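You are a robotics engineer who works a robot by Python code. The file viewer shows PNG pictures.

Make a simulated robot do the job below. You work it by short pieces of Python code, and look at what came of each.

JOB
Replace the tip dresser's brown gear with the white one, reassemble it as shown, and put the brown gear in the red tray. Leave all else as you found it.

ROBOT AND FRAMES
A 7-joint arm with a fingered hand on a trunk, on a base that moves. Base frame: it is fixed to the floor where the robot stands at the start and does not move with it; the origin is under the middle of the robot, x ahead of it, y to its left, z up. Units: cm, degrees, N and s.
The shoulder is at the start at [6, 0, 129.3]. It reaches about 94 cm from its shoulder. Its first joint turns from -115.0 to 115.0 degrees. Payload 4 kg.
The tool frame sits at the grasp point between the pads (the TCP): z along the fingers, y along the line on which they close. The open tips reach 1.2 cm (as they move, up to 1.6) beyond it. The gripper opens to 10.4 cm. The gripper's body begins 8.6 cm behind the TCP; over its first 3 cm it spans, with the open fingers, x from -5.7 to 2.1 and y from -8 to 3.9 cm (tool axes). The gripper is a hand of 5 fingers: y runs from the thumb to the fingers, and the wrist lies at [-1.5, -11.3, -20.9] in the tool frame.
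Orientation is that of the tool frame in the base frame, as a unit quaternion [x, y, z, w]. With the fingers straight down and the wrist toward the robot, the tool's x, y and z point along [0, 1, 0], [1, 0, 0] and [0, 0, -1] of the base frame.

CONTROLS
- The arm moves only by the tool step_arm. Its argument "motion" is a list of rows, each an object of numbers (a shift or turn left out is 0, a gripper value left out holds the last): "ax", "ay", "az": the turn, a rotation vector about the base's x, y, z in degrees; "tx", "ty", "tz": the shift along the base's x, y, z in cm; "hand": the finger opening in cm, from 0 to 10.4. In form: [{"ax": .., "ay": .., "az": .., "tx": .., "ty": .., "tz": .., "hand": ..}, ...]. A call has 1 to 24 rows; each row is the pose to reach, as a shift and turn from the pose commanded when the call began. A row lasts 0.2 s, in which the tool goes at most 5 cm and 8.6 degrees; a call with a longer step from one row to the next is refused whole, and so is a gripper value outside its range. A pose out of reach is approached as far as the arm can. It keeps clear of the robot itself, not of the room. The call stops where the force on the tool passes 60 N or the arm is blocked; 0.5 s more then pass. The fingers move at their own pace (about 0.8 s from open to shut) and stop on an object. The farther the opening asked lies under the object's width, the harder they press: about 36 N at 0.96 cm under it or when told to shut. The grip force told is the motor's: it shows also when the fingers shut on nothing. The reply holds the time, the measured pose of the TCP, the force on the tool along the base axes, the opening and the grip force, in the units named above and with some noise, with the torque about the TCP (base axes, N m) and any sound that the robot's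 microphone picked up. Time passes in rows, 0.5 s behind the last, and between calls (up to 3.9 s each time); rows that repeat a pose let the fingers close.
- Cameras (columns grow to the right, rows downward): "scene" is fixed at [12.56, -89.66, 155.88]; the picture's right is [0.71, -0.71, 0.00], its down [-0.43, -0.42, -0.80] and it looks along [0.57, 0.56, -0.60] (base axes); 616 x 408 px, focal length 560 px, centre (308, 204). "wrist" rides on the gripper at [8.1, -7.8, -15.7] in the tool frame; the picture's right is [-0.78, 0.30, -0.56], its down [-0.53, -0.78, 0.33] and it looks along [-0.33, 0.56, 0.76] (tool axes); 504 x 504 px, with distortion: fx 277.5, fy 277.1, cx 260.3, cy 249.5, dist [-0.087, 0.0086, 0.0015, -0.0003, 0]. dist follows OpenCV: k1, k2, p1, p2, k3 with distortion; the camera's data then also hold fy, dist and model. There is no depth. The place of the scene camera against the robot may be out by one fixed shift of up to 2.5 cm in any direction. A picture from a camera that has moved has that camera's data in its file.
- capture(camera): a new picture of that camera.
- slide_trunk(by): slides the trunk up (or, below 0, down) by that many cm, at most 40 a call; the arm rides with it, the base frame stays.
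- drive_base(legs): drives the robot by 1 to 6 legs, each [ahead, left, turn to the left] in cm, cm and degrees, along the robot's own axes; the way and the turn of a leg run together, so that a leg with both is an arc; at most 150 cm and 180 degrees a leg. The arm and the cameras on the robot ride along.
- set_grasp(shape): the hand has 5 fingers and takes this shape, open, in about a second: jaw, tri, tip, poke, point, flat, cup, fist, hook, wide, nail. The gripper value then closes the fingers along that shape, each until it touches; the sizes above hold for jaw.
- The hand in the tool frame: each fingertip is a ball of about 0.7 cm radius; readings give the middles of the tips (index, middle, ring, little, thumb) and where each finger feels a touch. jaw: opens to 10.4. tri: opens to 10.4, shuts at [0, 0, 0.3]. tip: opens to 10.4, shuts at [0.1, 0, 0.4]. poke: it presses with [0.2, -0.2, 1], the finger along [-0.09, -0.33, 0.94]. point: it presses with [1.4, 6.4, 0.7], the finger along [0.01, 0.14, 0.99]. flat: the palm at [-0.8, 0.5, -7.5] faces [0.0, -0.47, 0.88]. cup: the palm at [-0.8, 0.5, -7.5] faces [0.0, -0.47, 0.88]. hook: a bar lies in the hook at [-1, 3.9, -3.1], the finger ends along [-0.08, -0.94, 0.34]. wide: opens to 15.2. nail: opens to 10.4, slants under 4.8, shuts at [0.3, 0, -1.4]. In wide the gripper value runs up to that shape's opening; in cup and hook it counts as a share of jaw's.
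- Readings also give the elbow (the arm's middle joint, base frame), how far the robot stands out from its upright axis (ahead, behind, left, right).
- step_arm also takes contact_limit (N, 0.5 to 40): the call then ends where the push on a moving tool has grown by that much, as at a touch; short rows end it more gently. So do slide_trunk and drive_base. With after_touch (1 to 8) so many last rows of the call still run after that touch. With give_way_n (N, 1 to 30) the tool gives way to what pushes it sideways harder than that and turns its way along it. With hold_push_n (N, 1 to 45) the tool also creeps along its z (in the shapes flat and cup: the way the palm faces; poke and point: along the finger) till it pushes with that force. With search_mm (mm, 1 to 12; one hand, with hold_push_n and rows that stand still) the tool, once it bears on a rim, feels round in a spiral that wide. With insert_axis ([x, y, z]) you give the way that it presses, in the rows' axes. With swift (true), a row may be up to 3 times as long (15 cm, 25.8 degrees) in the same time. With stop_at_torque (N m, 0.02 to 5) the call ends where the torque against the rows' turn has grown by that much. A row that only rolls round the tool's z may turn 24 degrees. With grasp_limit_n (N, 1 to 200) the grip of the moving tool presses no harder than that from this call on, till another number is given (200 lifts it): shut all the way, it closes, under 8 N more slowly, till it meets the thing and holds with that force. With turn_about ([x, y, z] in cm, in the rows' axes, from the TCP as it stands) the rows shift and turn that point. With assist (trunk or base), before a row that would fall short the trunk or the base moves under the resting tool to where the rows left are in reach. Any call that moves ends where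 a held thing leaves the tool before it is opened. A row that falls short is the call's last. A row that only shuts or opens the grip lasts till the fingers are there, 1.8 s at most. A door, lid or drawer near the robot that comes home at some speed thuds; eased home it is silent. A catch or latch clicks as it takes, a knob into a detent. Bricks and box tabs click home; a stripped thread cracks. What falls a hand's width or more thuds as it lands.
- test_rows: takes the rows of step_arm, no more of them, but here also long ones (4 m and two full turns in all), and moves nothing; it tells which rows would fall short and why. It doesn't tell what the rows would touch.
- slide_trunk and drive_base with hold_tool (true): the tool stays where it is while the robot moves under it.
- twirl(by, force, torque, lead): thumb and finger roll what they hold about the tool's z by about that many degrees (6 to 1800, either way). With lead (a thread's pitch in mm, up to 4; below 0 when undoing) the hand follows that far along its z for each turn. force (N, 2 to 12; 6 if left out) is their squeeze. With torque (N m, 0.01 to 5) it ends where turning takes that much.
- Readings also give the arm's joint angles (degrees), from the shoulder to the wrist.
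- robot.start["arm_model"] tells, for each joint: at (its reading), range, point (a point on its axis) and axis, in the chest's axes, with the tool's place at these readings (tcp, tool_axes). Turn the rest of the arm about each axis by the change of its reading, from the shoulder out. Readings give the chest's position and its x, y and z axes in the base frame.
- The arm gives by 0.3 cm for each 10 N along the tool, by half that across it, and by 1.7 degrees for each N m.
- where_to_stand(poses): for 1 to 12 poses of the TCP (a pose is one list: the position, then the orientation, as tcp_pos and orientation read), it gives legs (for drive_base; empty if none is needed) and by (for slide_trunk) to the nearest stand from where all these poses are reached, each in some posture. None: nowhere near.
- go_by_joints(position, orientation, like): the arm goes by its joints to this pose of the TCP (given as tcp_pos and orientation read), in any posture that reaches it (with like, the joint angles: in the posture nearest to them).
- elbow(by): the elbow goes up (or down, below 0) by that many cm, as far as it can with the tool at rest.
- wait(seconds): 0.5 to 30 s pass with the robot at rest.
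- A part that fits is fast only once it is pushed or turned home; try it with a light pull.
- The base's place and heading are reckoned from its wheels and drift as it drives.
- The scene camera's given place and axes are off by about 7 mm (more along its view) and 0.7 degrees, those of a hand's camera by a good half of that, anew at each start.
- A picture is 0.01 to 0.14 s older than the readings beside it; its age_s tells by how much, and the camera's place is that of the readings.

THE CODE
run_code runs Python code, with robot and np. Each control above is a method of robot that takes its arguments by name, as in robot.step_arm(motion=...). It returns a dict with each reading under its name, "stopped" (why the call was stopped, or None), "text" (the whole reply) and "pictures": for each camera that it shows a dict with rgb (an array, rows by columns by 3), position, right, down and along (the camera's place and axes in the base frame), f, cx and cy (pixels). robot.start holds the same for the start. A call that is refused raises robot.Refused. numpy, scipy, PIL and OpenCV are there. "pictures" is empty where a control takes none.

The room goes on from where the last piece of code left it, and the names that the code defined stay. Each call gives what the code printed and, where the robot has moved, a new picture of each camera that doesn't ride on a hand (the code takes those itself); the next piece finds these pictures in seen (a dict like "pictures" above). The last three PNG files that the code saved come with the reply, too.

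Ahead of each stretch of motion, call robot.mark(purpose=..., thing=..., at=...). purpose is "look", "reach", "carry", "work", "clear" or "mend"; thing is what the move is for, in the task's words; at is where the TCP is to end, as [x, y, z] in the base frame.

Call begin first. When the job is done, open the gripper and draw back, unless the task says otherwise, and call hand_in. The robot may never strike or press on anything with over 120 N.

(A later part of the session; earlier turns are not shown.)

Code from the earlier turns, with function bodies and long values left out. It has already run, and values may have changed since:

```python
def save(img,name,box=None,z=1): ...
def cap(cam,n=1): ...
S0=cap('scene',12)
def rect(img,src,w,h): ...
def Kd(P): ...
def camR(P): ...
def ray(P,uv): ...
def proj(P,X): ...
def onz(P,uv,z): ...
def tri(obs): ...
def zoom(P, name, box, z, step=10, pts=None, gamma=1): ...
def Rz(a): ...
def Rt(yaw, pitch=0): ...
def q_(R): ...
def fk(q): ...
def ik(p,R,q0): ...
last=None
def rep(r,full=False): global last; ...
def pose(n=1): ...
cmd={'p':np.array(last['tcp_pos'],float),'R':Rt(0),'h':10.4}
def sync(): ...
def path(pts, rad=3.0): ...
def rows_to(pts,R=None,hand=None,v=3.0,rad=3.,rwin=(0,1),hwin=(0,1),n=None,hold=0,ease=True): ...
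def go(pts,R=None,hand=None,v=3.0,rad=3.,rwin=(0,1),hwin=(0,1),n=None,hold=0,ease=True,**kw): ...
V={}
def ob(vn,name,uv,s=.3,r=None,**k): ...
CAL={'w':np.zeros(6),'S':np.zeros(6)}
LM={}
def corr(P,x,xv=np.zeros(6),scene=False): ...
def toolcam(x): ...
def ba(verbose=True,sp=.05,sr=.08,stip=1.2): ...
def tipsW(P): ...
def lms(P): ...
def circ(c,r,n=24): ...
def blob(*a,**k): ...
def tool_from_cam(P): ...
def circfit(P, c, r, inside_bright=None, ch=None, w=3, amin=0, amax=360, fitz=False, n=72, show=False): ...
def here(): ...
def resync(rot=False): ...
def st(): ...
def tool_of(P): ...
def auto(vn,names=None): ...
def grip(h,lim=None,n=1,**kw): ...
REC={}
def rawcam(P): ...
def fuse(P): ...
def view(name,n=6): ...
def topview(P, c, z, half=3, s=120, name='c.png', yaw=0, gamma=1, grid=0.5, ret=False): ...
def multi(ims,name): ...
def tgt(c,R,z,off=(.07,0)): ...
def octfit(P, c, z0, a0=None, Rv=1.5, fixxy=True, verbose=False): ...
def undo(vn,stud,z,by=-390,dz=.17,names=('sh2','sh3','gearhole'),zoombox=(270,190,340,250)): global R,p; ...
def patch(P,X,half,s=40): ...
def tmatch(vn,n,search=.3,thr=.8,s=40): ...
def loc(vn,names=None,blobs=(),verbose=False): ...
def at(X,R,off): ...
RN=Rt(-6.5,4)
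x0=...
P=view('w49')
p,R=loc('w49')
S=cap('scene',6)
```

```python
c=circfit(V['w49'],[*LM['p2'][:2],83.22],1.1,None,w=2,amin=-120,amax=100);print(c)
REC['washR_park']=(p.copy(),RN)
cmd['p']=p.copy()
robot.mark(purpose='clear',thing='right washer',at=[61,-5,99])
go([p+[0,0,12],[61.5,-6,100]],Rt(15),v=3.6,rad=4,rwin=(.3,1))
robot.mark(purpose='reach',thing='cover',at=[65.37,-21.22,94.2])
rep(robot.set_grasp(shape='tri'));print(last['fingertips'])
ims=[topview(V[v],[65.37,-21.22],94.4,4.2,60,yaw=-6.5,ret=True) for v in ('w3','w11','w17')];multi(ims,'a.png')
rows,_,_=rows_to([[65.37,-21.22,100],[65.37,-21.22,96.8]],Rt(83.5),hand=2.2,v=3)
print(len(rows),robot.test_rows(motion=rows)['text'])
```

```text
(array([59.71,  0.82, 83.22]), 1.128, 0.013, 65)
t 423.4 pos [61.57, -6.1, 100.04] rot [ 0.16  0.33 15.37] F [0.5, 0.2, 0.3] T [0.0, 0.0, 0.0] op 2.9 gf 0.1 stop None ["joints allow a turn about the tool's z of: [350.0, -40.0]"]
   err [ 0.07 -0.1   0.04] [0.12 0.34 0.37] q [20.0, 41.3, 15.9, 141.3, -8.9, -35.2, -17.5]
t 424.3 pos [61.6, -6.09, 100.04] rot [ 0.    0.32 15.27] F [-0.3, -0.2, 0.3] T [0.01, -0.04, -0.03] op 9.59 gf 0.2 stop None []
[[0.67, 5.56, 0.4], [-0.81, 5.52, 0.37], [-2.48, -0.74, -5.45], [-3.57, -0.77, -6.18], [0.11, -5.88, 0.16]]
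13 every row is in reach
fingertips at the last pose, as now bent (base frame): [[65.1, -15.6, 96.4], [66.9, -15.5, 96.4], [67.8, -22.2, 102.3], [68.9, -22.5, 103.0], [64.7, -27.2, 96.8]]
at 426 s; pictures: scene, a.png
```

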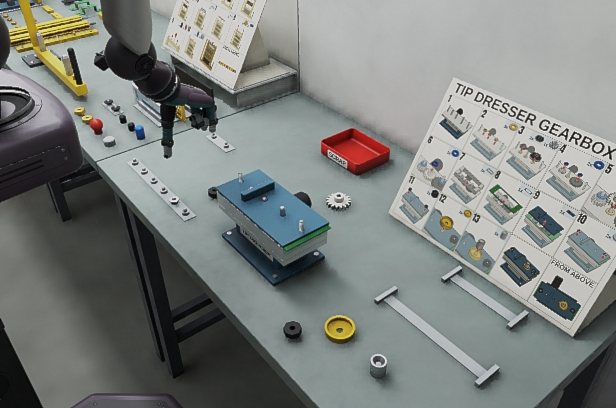

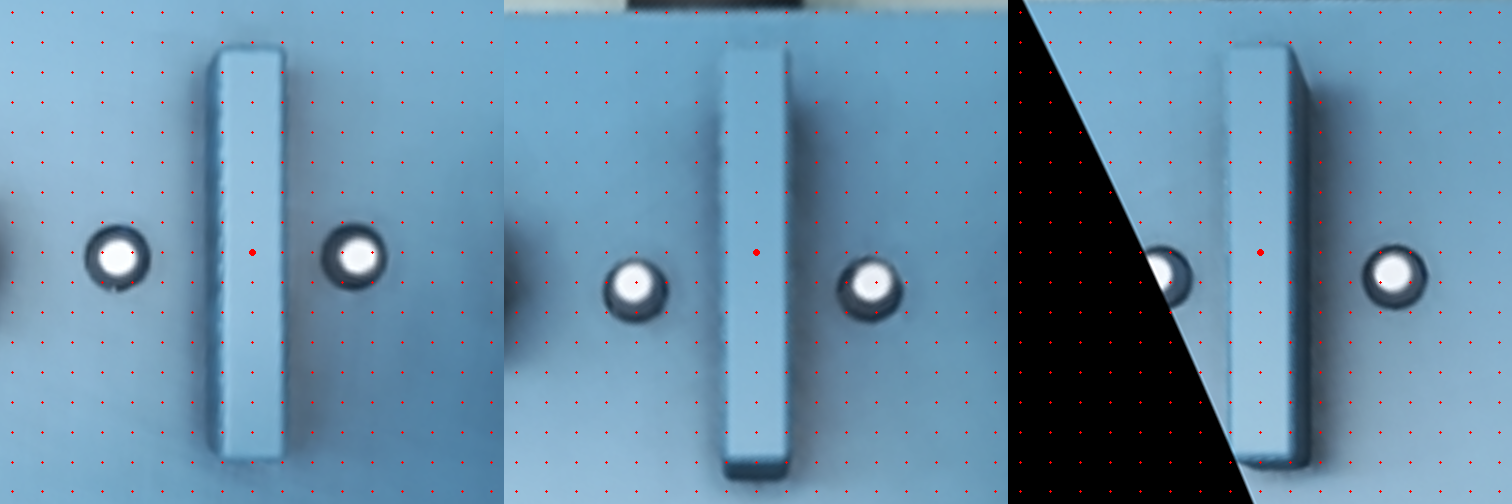

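```python
RC=Rt(83.7)
go([[65.37,-21.22,100],[65.37,-21.22,96.8]],RC,hand=2.1,v=3,rwin=(0,.9),hold=1)
P=view('w50'); p,R=loc('w50',blobs=('sh1','sh2','sh3')); print(P['tips'],last['elbow'])
zoom(P,'a.png',(0,0,504,504),2,0,pts=lms(P))
zoom(P,'b.png',(170,230,340,380),7,10,pts=np.r_[proj(toolcam(CAL['w']),P['tips']),lms(P)])
```

```text
t 431.9 pos [65.37, -21.35, 96.83] rot [-0.09  0.09 83.69] F [1.0, -0.3, -0.3] T [0.0, 0.0, -0.01] op 2.09 gf 0.1 stop None ["joints allow a turn about the tool's z of: [50.0, -130.0]"]
   err [ 0.   -0.13  0.03] [-0.11  0.01 -0.01] q [82.0, 90.4, 71.7, 100.8, -55.5, 60.4, -80.3]
   loc w50 [ 65.41 -21.3   96.79] ['boltNL', 'gearhole', 'qNR', 'sh2', 'sh1', 'sh3'] dx [ 0.03  0.08 -0.05 -0.01 -0.01  0.02] res 1.3
[[ 0.86  1.81  0.38]
 [-0.9   1.84  0.38]
 [-2.48 -0.74 -5.45]
 [-3.57 -0.77 -6.18]
 [-0.06 -1.84  0.32]] [33.99, -43.86, 128.73]
at 432 s; pictures: scene, a.png, b.png
```

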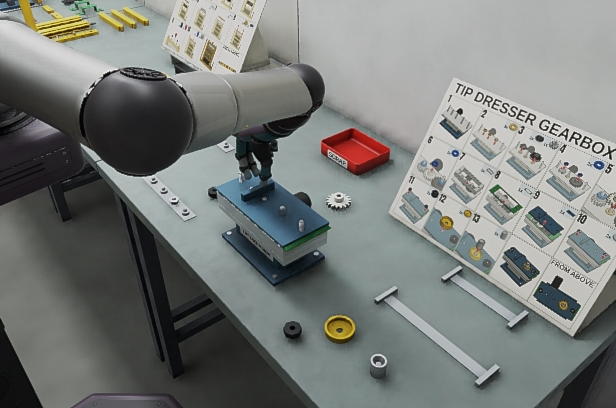

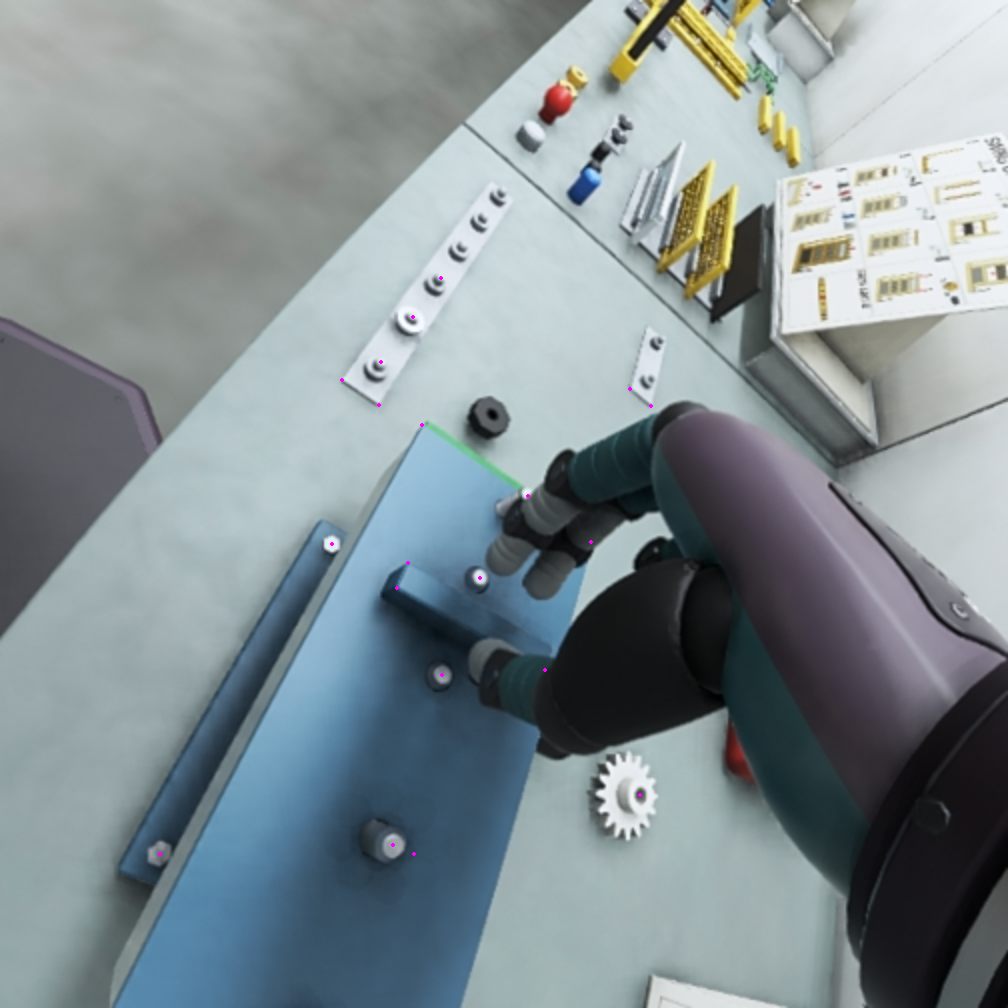

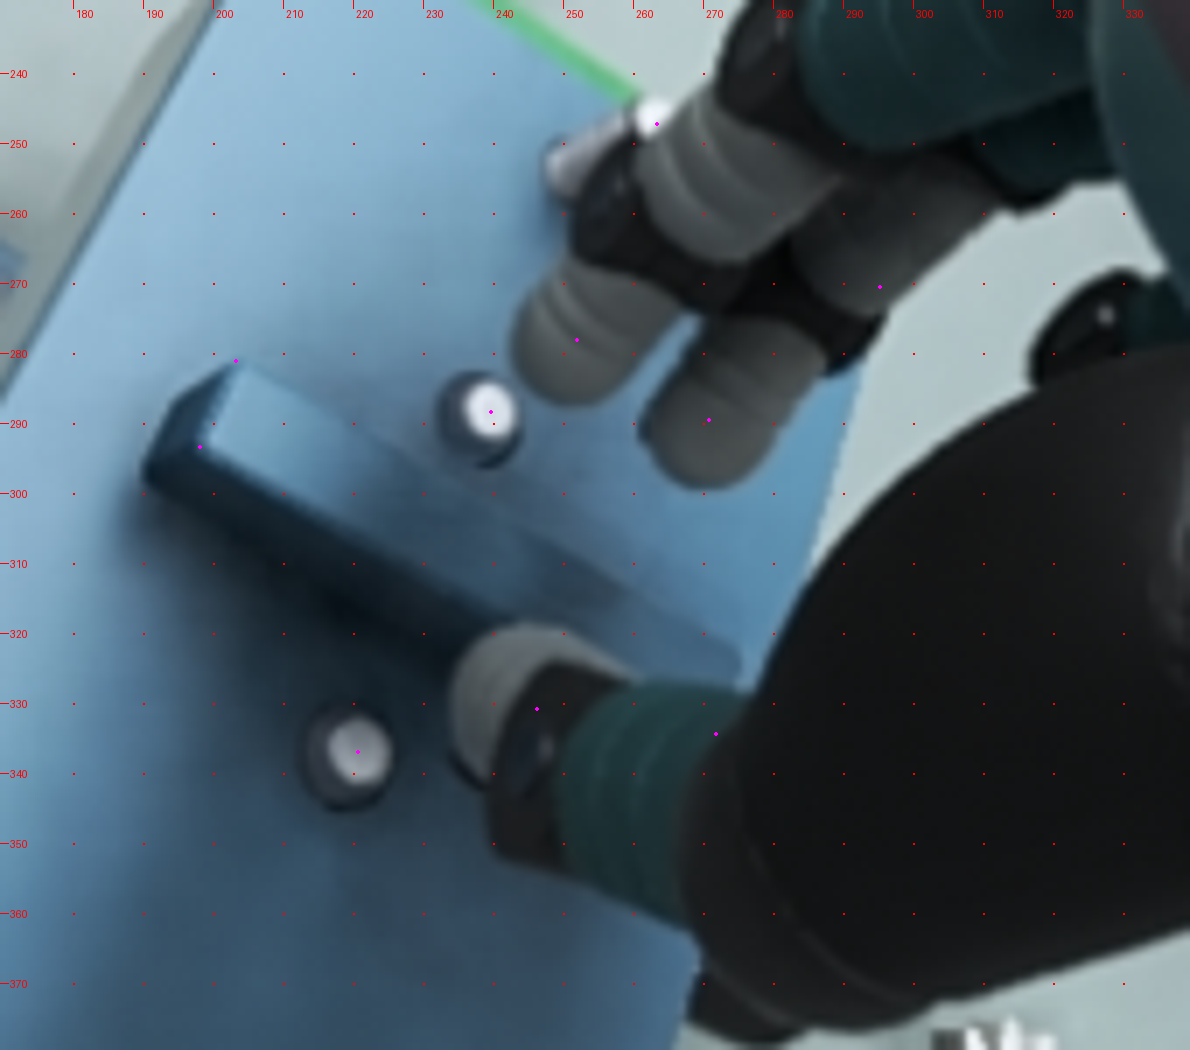

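```python
cmd['p']=p.copy()
go([65.36,-21.22,94.17],v=.8,contact_limit=2.5)
P=view('w51'); p,R=loc('w51',blobs=('sh3',)); print(R.T@(np.array([65.37,-21.22,94.4])-p))
zoom(P,'a.png',(170,230,340,380),7,10,pts=np.r_[proj(toolcam(CAL['w']),P['tips']),lms(P)])
```

```text
t 434.1 pos [65.28, -21.32, 94.47] rot [-0.09  0.09 83.69] F [0.0, -0.4, 0.2] T [0.04, -0.01, 0.02] op 2.09 gf 0.0 stop stopped in row 5: the force on the tool changed by as much as was asked; the commanded pose now lies on the row's line, as far along as the tool got ["joints allow a turn about the tool's z of: [40.0, -130.0]", "stopped in row 5: the force on the tool changed by as much as was asked; the commanded pose now lies on the row's line, as far along as the tool got"]
   err [-0.08 -0.1   0.3 ] [-0.11  0.01 -0.01] q [81.3, 92.3, 69.2, 99.5, -56.8, 58.5, -81.6]
   loc w51 [ 65.34 -21.19  94.36] ['boltNL', 'gearhole', 'sh3'] dx [ 0.01  0.13 -0.06 -0.01 -0.02  0.01] res 0.9
[-0.04 -0.03 -0.04]
at 434 s; pictures: scene, a.png
```

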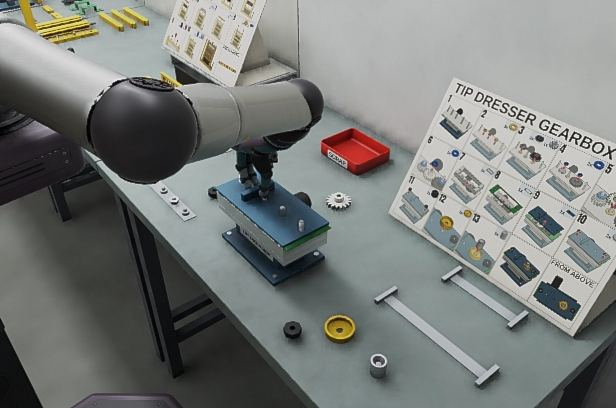

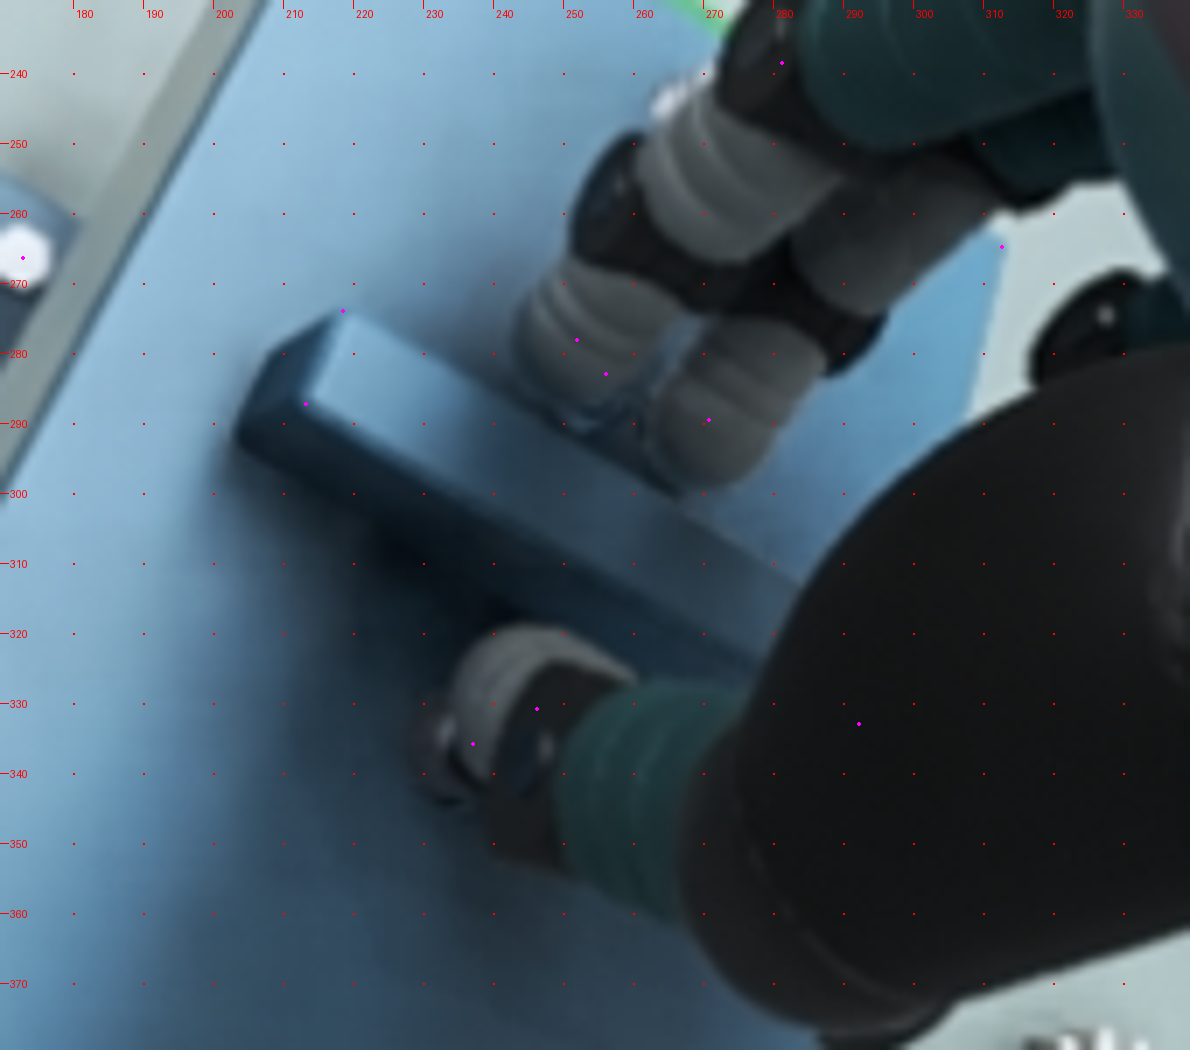

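```python
cmd['p']=p.copy()
r=rep(robot.step_arm(motion=[dict(hand=1.2),dict(hand=1.2,tz=-.12),dict(hand=1.2,tz=-.3)],contact_limit=3)); print(r['fingertips'])
r=grip(0,25)
P=view('w52'); p,R=loc('w52',blobs=('sh3',)); print(R.T@(np.array([65.37,-21.22,94.4])-p))
zoom(P,'a.png',(170,230,340,380),7,10,pts=np.r_[proj(toolcam(CAL['w']),P['tips']),lms(P)])
```

```text
t 436.6 pos [65.3, -21.2, 94.18] rot [-0.09  0.09 83.69] F [-0.6, -0.7, 0.2] T [0.02, 0.01, -0.02] op 1.26 gf 4.0 stop stopped in row 3: the force on the tool changed by as much as was asked; the commanded pose now lies on the row's line, as far along as the tool got ['touch: [[0.86, 0.53, 0.28], [-0.88, 0.59, 0.29], -, -, [0.0, -0.63, 0.17]]', "joints allow a turn about the tool's z of: [40.0, -130.0]", "stopped in row 3: the force on the tool changed by as much as was asked; the commanded pose now lies on the row's line, as far along as the tool got"]
[[0.95, 1.22, 0.3], [-0.89, 1.22, 0.36], [-2.54, -0.58, -6.28], [-3.59, -0.59, -6.8], [0.03, -1.23, 0.11]]
t 437.6 pos [65.32, -21.21, 94.16] rot [-0.09  0.09 83.69] F [0.5, -0.7, 0.0] T [0.01, 0.0, 0.01] op 0.89 gf 24.6 stop None ['mean force: [0.12, -0.37, -0.06]', 'touch: [[0.93, 0.59, 0.29], [-0.89, 0.59, 0.23], -, -, [0.15, -0.63, 0.22]]', "joints allow a turn about the tool's z of: [40.0, -130.0]"]
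   tips [[0.98, 0.99, 0.21], [-0.03, -1.16, 0.2]]
   loc w52 [ 65.33 -21.19  94.07] ['boltNL', 'gearhole', 'sh3'] dx [ 0.01  0.06 -0.01 -0.03  0.02  0.01] res 0.6
[-0.04 -0.02 -0.33]
at 438 s; pictures: scene, a.png
```

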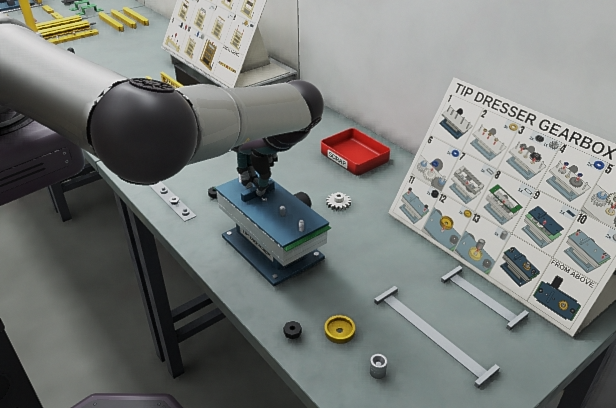

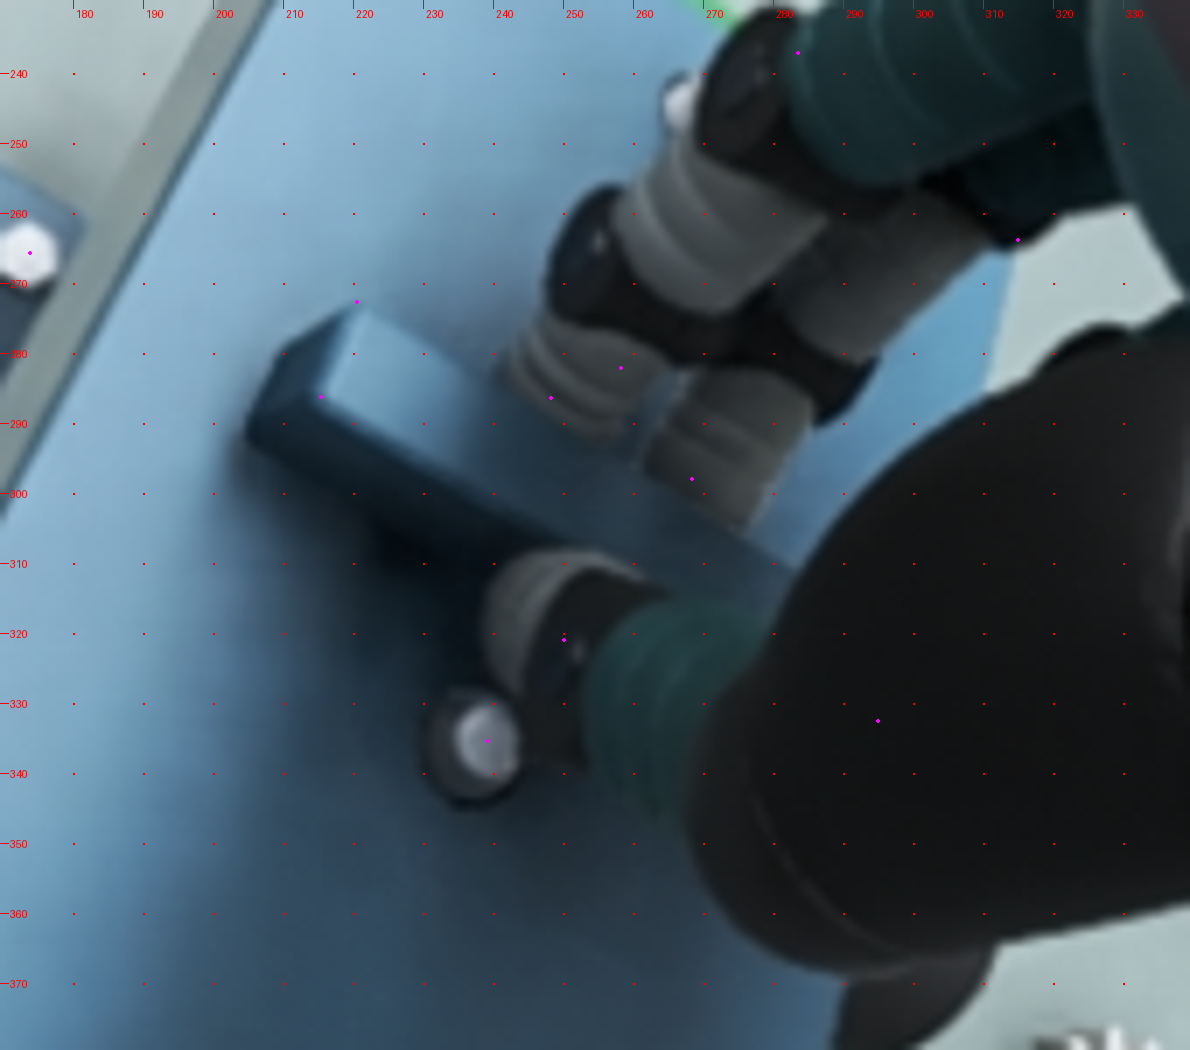

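```python
cmd['p']=p.copy(); REC['cover_pick']=(p.copy(),RC)
robot.mark(purpose='carry',thing='cover',at=[65.33,-21.2,97.5])
go(p+[0,0,1.1],v=.3,contact_limit=8)
P=view('w53'); p,R=loc('w53',names=('boltNL','boltNR','gearhole','qNR'))
zoom(P,'a.png',(0,0,504,504),2,0,pts=lms(P))
S=cap('scene',6); zoom(S,'c.png',(200,150,350,290),8)
```

```text
t 439.2 pos [65.36, -21.35, 95.1] rot [ 0.18  0.   83.58] F [-0.6, -1.5, -3.8] T [0.07, -0.03, 0.01] op 0.85 gf 25.0 stop None ['touch: [[0.87, 0.62, 0.4], [-0.86, 0.58, 0.27], -, -, [-0.03, -0.67, 0.24]]', "joints allow a turn about the tool's z of: [50.0, -130.0]"]
   err [ 0.03 -0.16 -0.07] [ 0.12  0.11 -0.12] q [81.5, 91.5, 69.7, 100.0, -56.0, 58.8, -81.5]
   loc w53 [ 65.35 -21.3   95.12] ['boltNL', 'gearhole'] dx [ 0.02  0.04 -0.01 -0.03  0.   -0.03] res 1.0
at 439 s; pictures: scene, a.png, c.png
```

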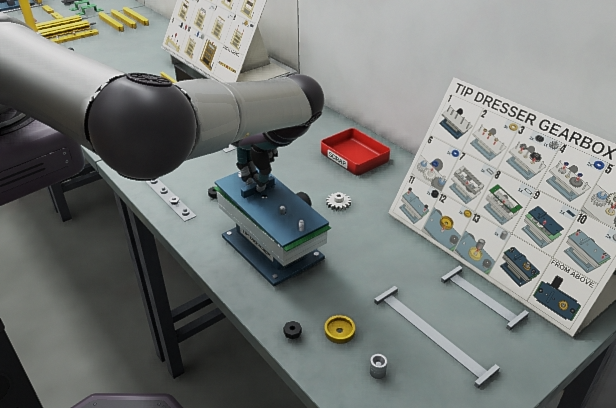

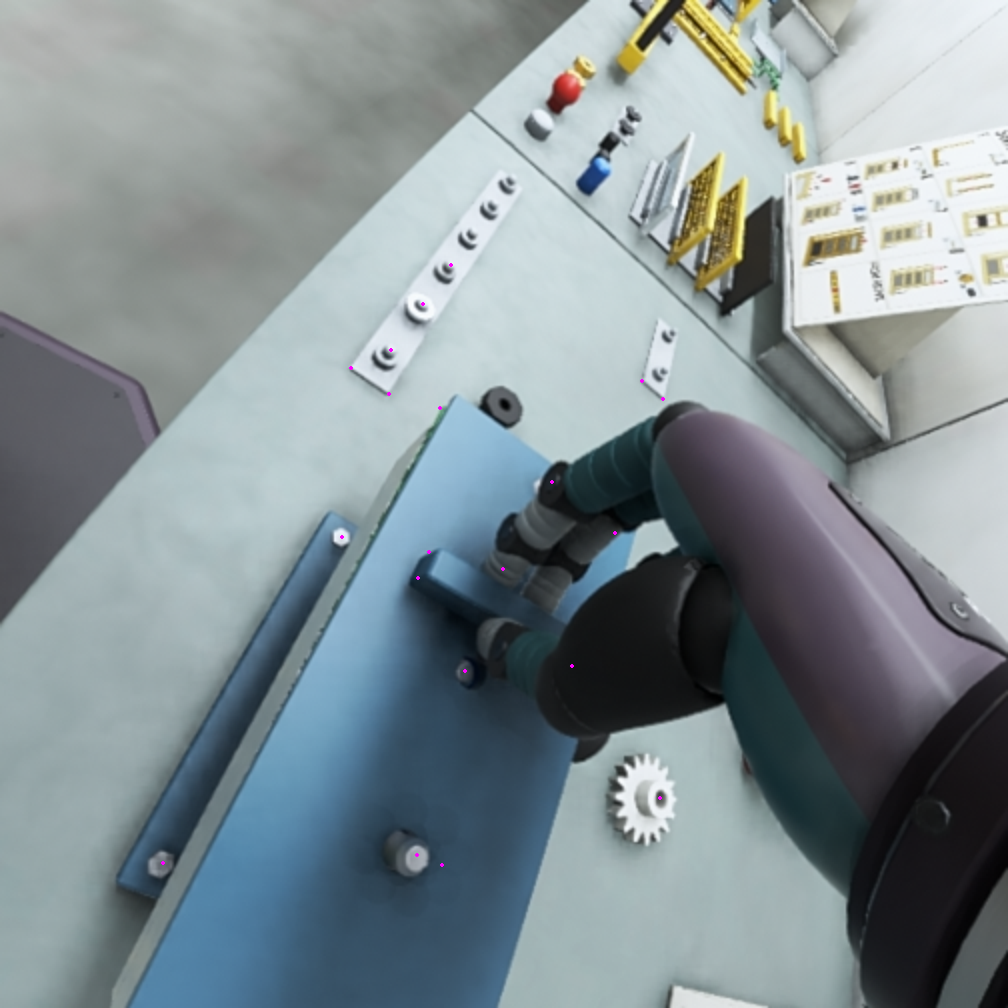

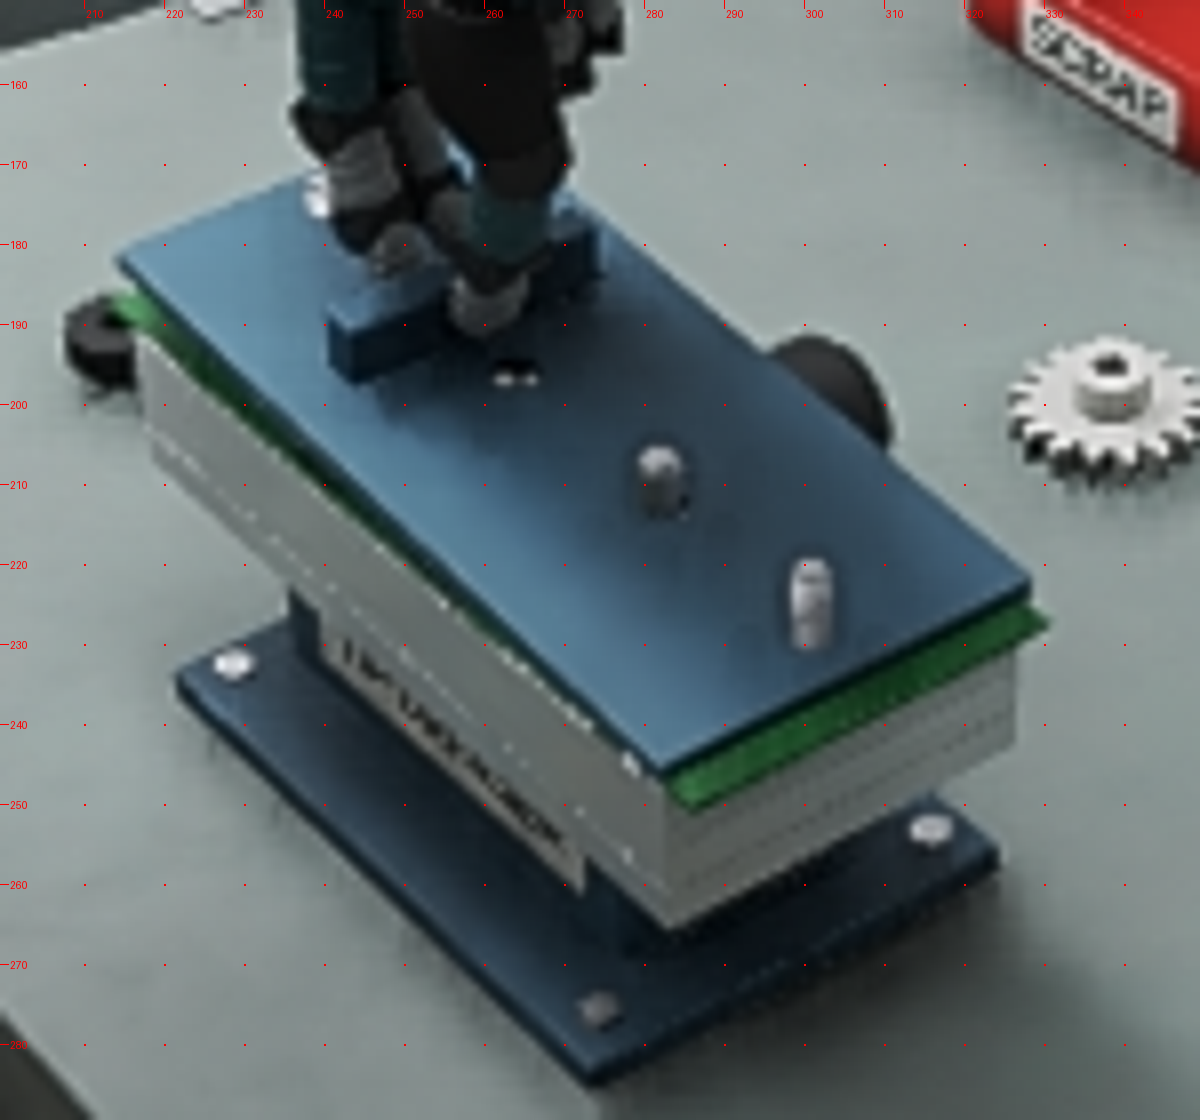

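```python
cmd['p']=p.copy()
robot.mark(purpose='carry',thing='cover',at=[65.33,-21.2,95.1])
go(p+[0,.06,0],Rt(83.7,-5),n=4,ease=False,hold=3,grasp_limit_n=45)
P=view('w54'); p,R=loc('w54',names=('boltNL','boltNR','gearhole','qNR'))
zoom(P,'a.png',(0,0,504,504),2,0,pts=lms(P))
S=cap('scene',6); zoom(S,'c.png',(200,150,350,290),8)
```

```text
t 440.7 pos [65.25, -21.13, 95.13] rot [-3.46  4.17 84.09] F [-0.3, -2.9, -4.9] T [0.12, 0.02, 0.02] op 0.63 gf 35.9 stop None ['mean force: [-0.88, -2.09, -4.75]', 'touch: [[0.8, 0.53, 0.5], [-0.91, 0.45, 0.27], -, -, [0.18, -0.68, 0.22]]', "joints allow a turn about the tool's z of: [40.0, -140.0]"]
   err [-0.1   0.11  0.01] [0.08 0.2  0.44] q [79.0, 88.1, 68.2, 102.1, -59.1, 56.5, -76.9]
   loc w54 [ 65.36 -21.17  95.1 ] ['boltNL', 'gearhole', 'qNR'] dx [ 0.03  0.01 -0.03  0.    0.    0.02] res 0.8
at 441 s; pictures: scene, a.png, c.png
```

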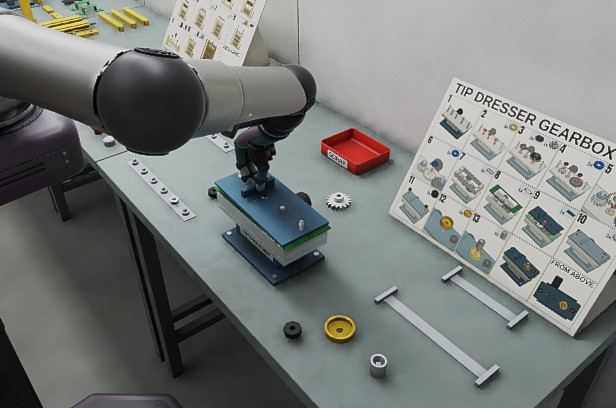

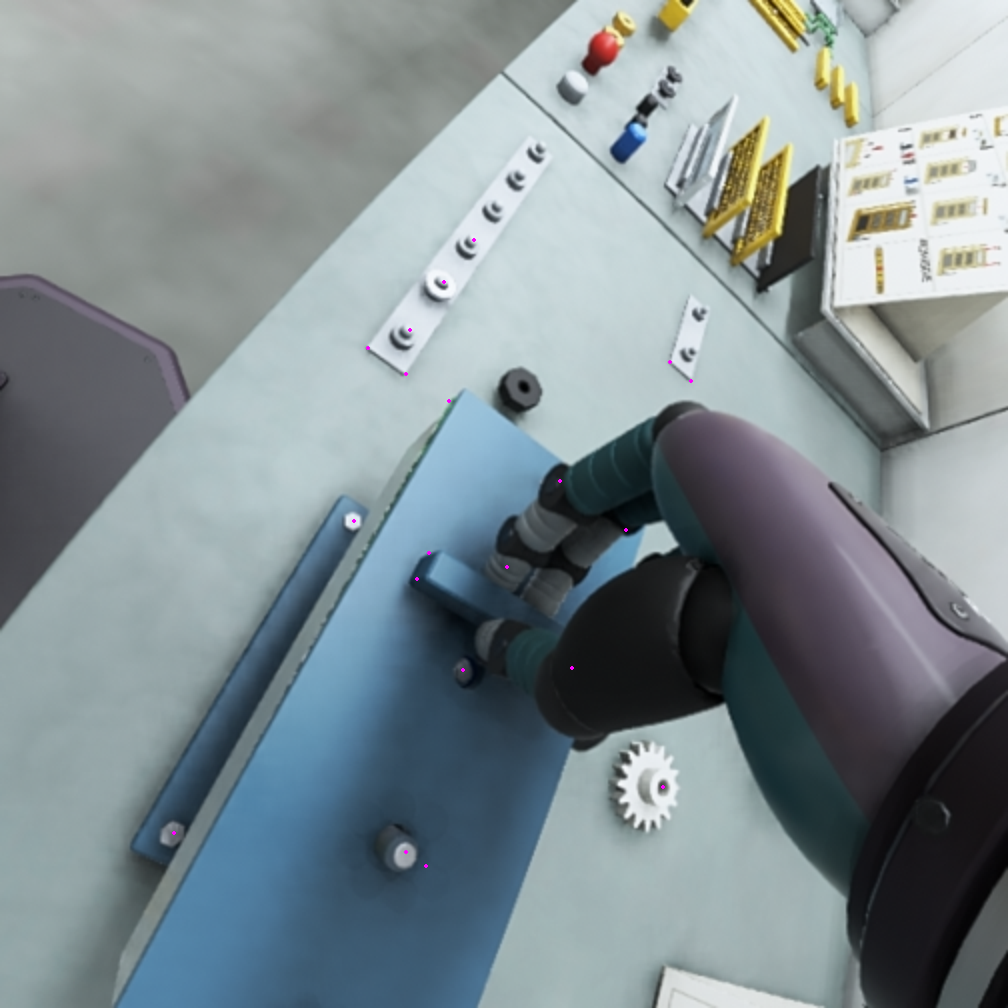

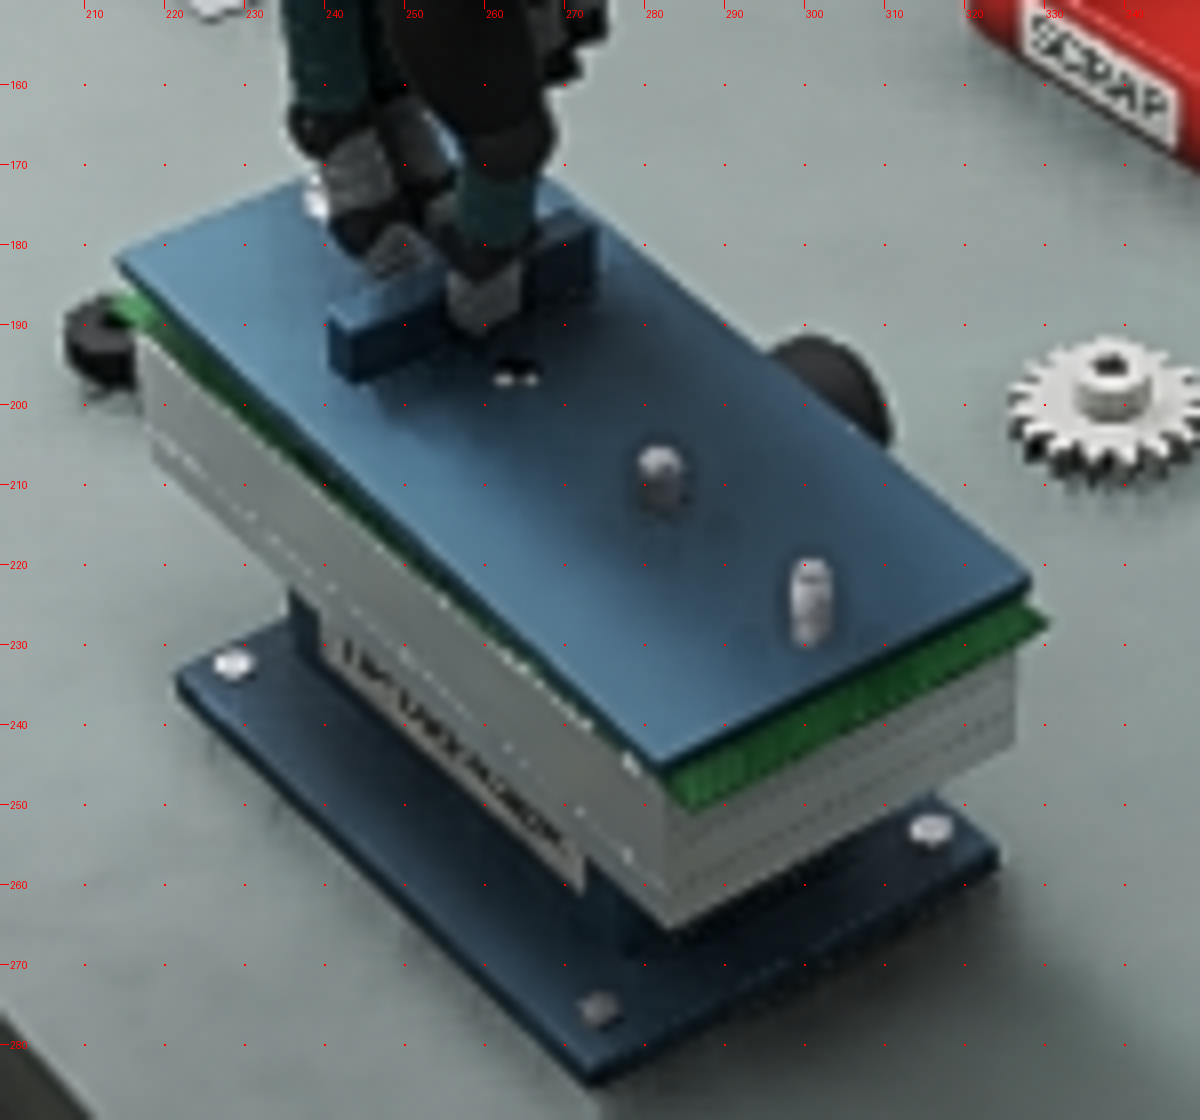

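```python
cmd['p']=p.copy()
go(p+[-.03,-.05,0],Rt(83.7,-13),n=5,ease=False,hold=3)
P=view('w55'); p,R=loc('w55',names=('boltNL','boltNR','gearhole','qNR')); print(P['tips'])
zoom(P,'a.png',(170,230,340,380),7,10,pts=np.r_[proj(toolcam(CAL['w']),P['tips'])])
S=cap('scene',6); zoom(S,'c.png',(200,150,350,290),8)
```

```text
t 442.4 pos [65.3, -21.05, 95.23] rot [-9.61 10.86 83.83] F [0.8, 2.9, -6.1] T [0.27, -0.02, 0.05] op 0.63 gf 36.0 stop None ['mean force: [0.53, 2.75, -4.84]', 'touch: [[0.83, 0.54, 0.36], [-0.91, 0.49, 0.48], -, -, [0.15, -0.68, 0.28]]', "joints allow a turn about the tool's z of: [30.0, -140.0]"]
   err [-0.03  0.17  0.13] [-0.22  0.16  0.51] q [74.9, 82.5, 65.4, 105.4, -64.4, 53.0, -68.5]
   loc w55 [ 65.3  -21.08  95.17] ['boltNL', 'gearhole', 'qNR'] dx [-0.    0.01 -0.04 -0.   -0.04  0.01] res 1.0
[[ 0.73  0.91  0.33]
 [-1.    0.96  0.2 ]
 [-2.5  -0.35 -6.49]
 [-3.73 -0.56 -7.01]
 [ 0.11 -1.08  0.19]]
at 442 s; pictures: scene, a.png, c.png
```

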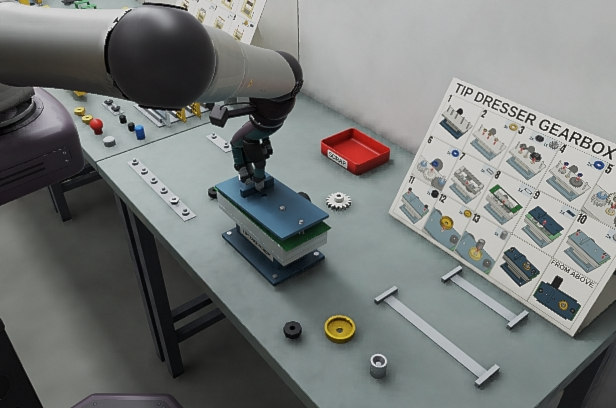

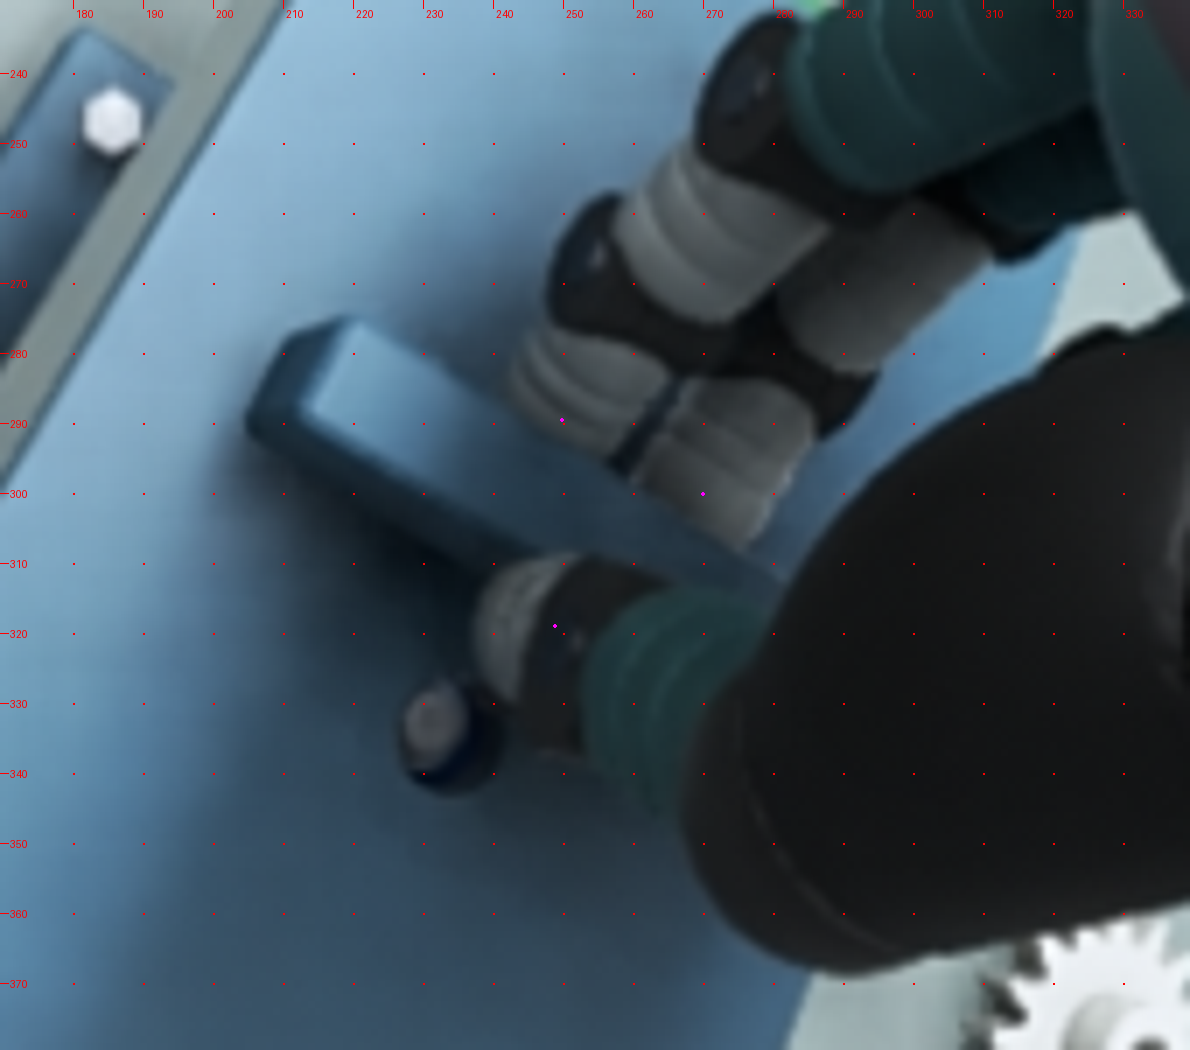

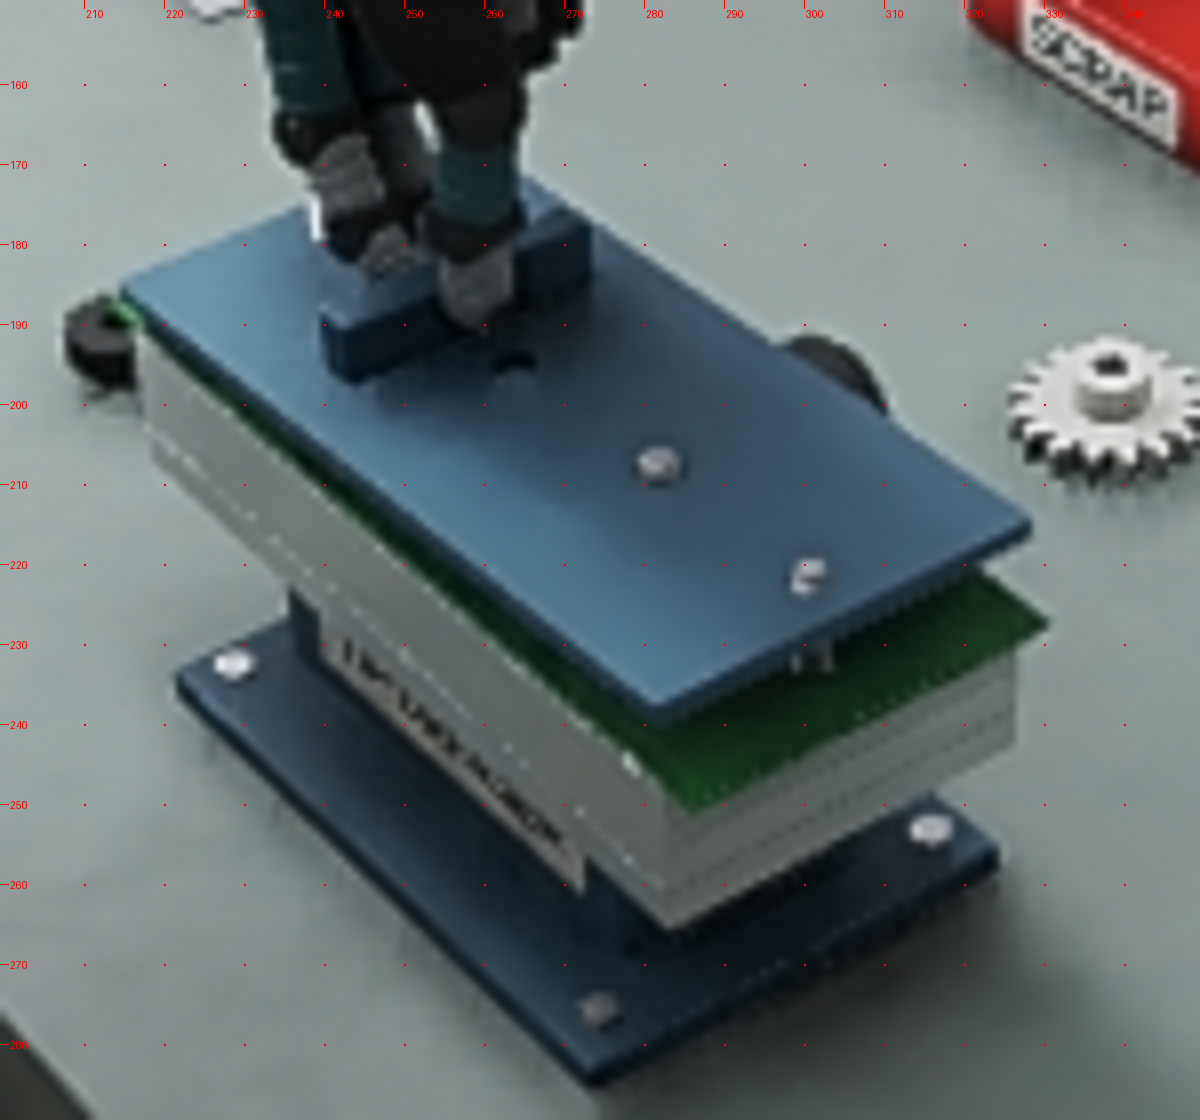

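```python
cmd['p']=p.copy()
RCL=Rt(83.7,-10.5)
robot.mark(purpose='carry',thing='cover',at=[65.3,-21,98])
go([p+[0,.07,.4],p+[0,.07,3.0]],RCL,v=.45,rad=.2,rwin=(0,.3),hold=3,contact_limit=8)
P=view('w56'); p,R=loc('w56',names=('boltNL','boltNR','gearhole','qNR')); print(P['tips'])
zoom(P,'a.png',(0,0,504,504),2,0)
S=cap('scene',6); zoom(S,'c.png',(200,140,350,280),8)
```

```text
t 445.2 pos [65.4, -21.19, 98.1] rot [-7.73  8.8  83.75] F [0.1, 0.2, -4.4] T [0.13, 0.01, -0.01] op 0.58 gf 35.7 stop None ['mean force: [-0.11, -0.04, -3.66]', 'touch: [[0.7, 0.63, 0.32], [-0.97, 0.48, 0.25], -, -, [0.02, -0.61, 0.18]]', "joints allow a turn about the tool's z of: [40.0, -140.0]"]
   err [ 0.1  -0.18 -0.07] [-0.18  0.15  0.3 ] q [77.4, 81.6, 69.6, 105.8, -60.4, 56.5, -70.3]
   loc w56 [ 65.34 -21.16  98.12] ['boltNL', 'gearhole', 'qNR'] dx [ 0.01  0.03 -0.01 -0.02 -0.01  0.  ] res 0.5
[[ 0.71  1.01  0.38]
 [-1.    0.8   0.3 ]
 [-2.5  -0.35 -6.49]
 [-3.73 -0.56 -7.01]
 [ 0.11 -1.08  0.19]]
at 445 s; pictures: scene, a.png, c.png
```

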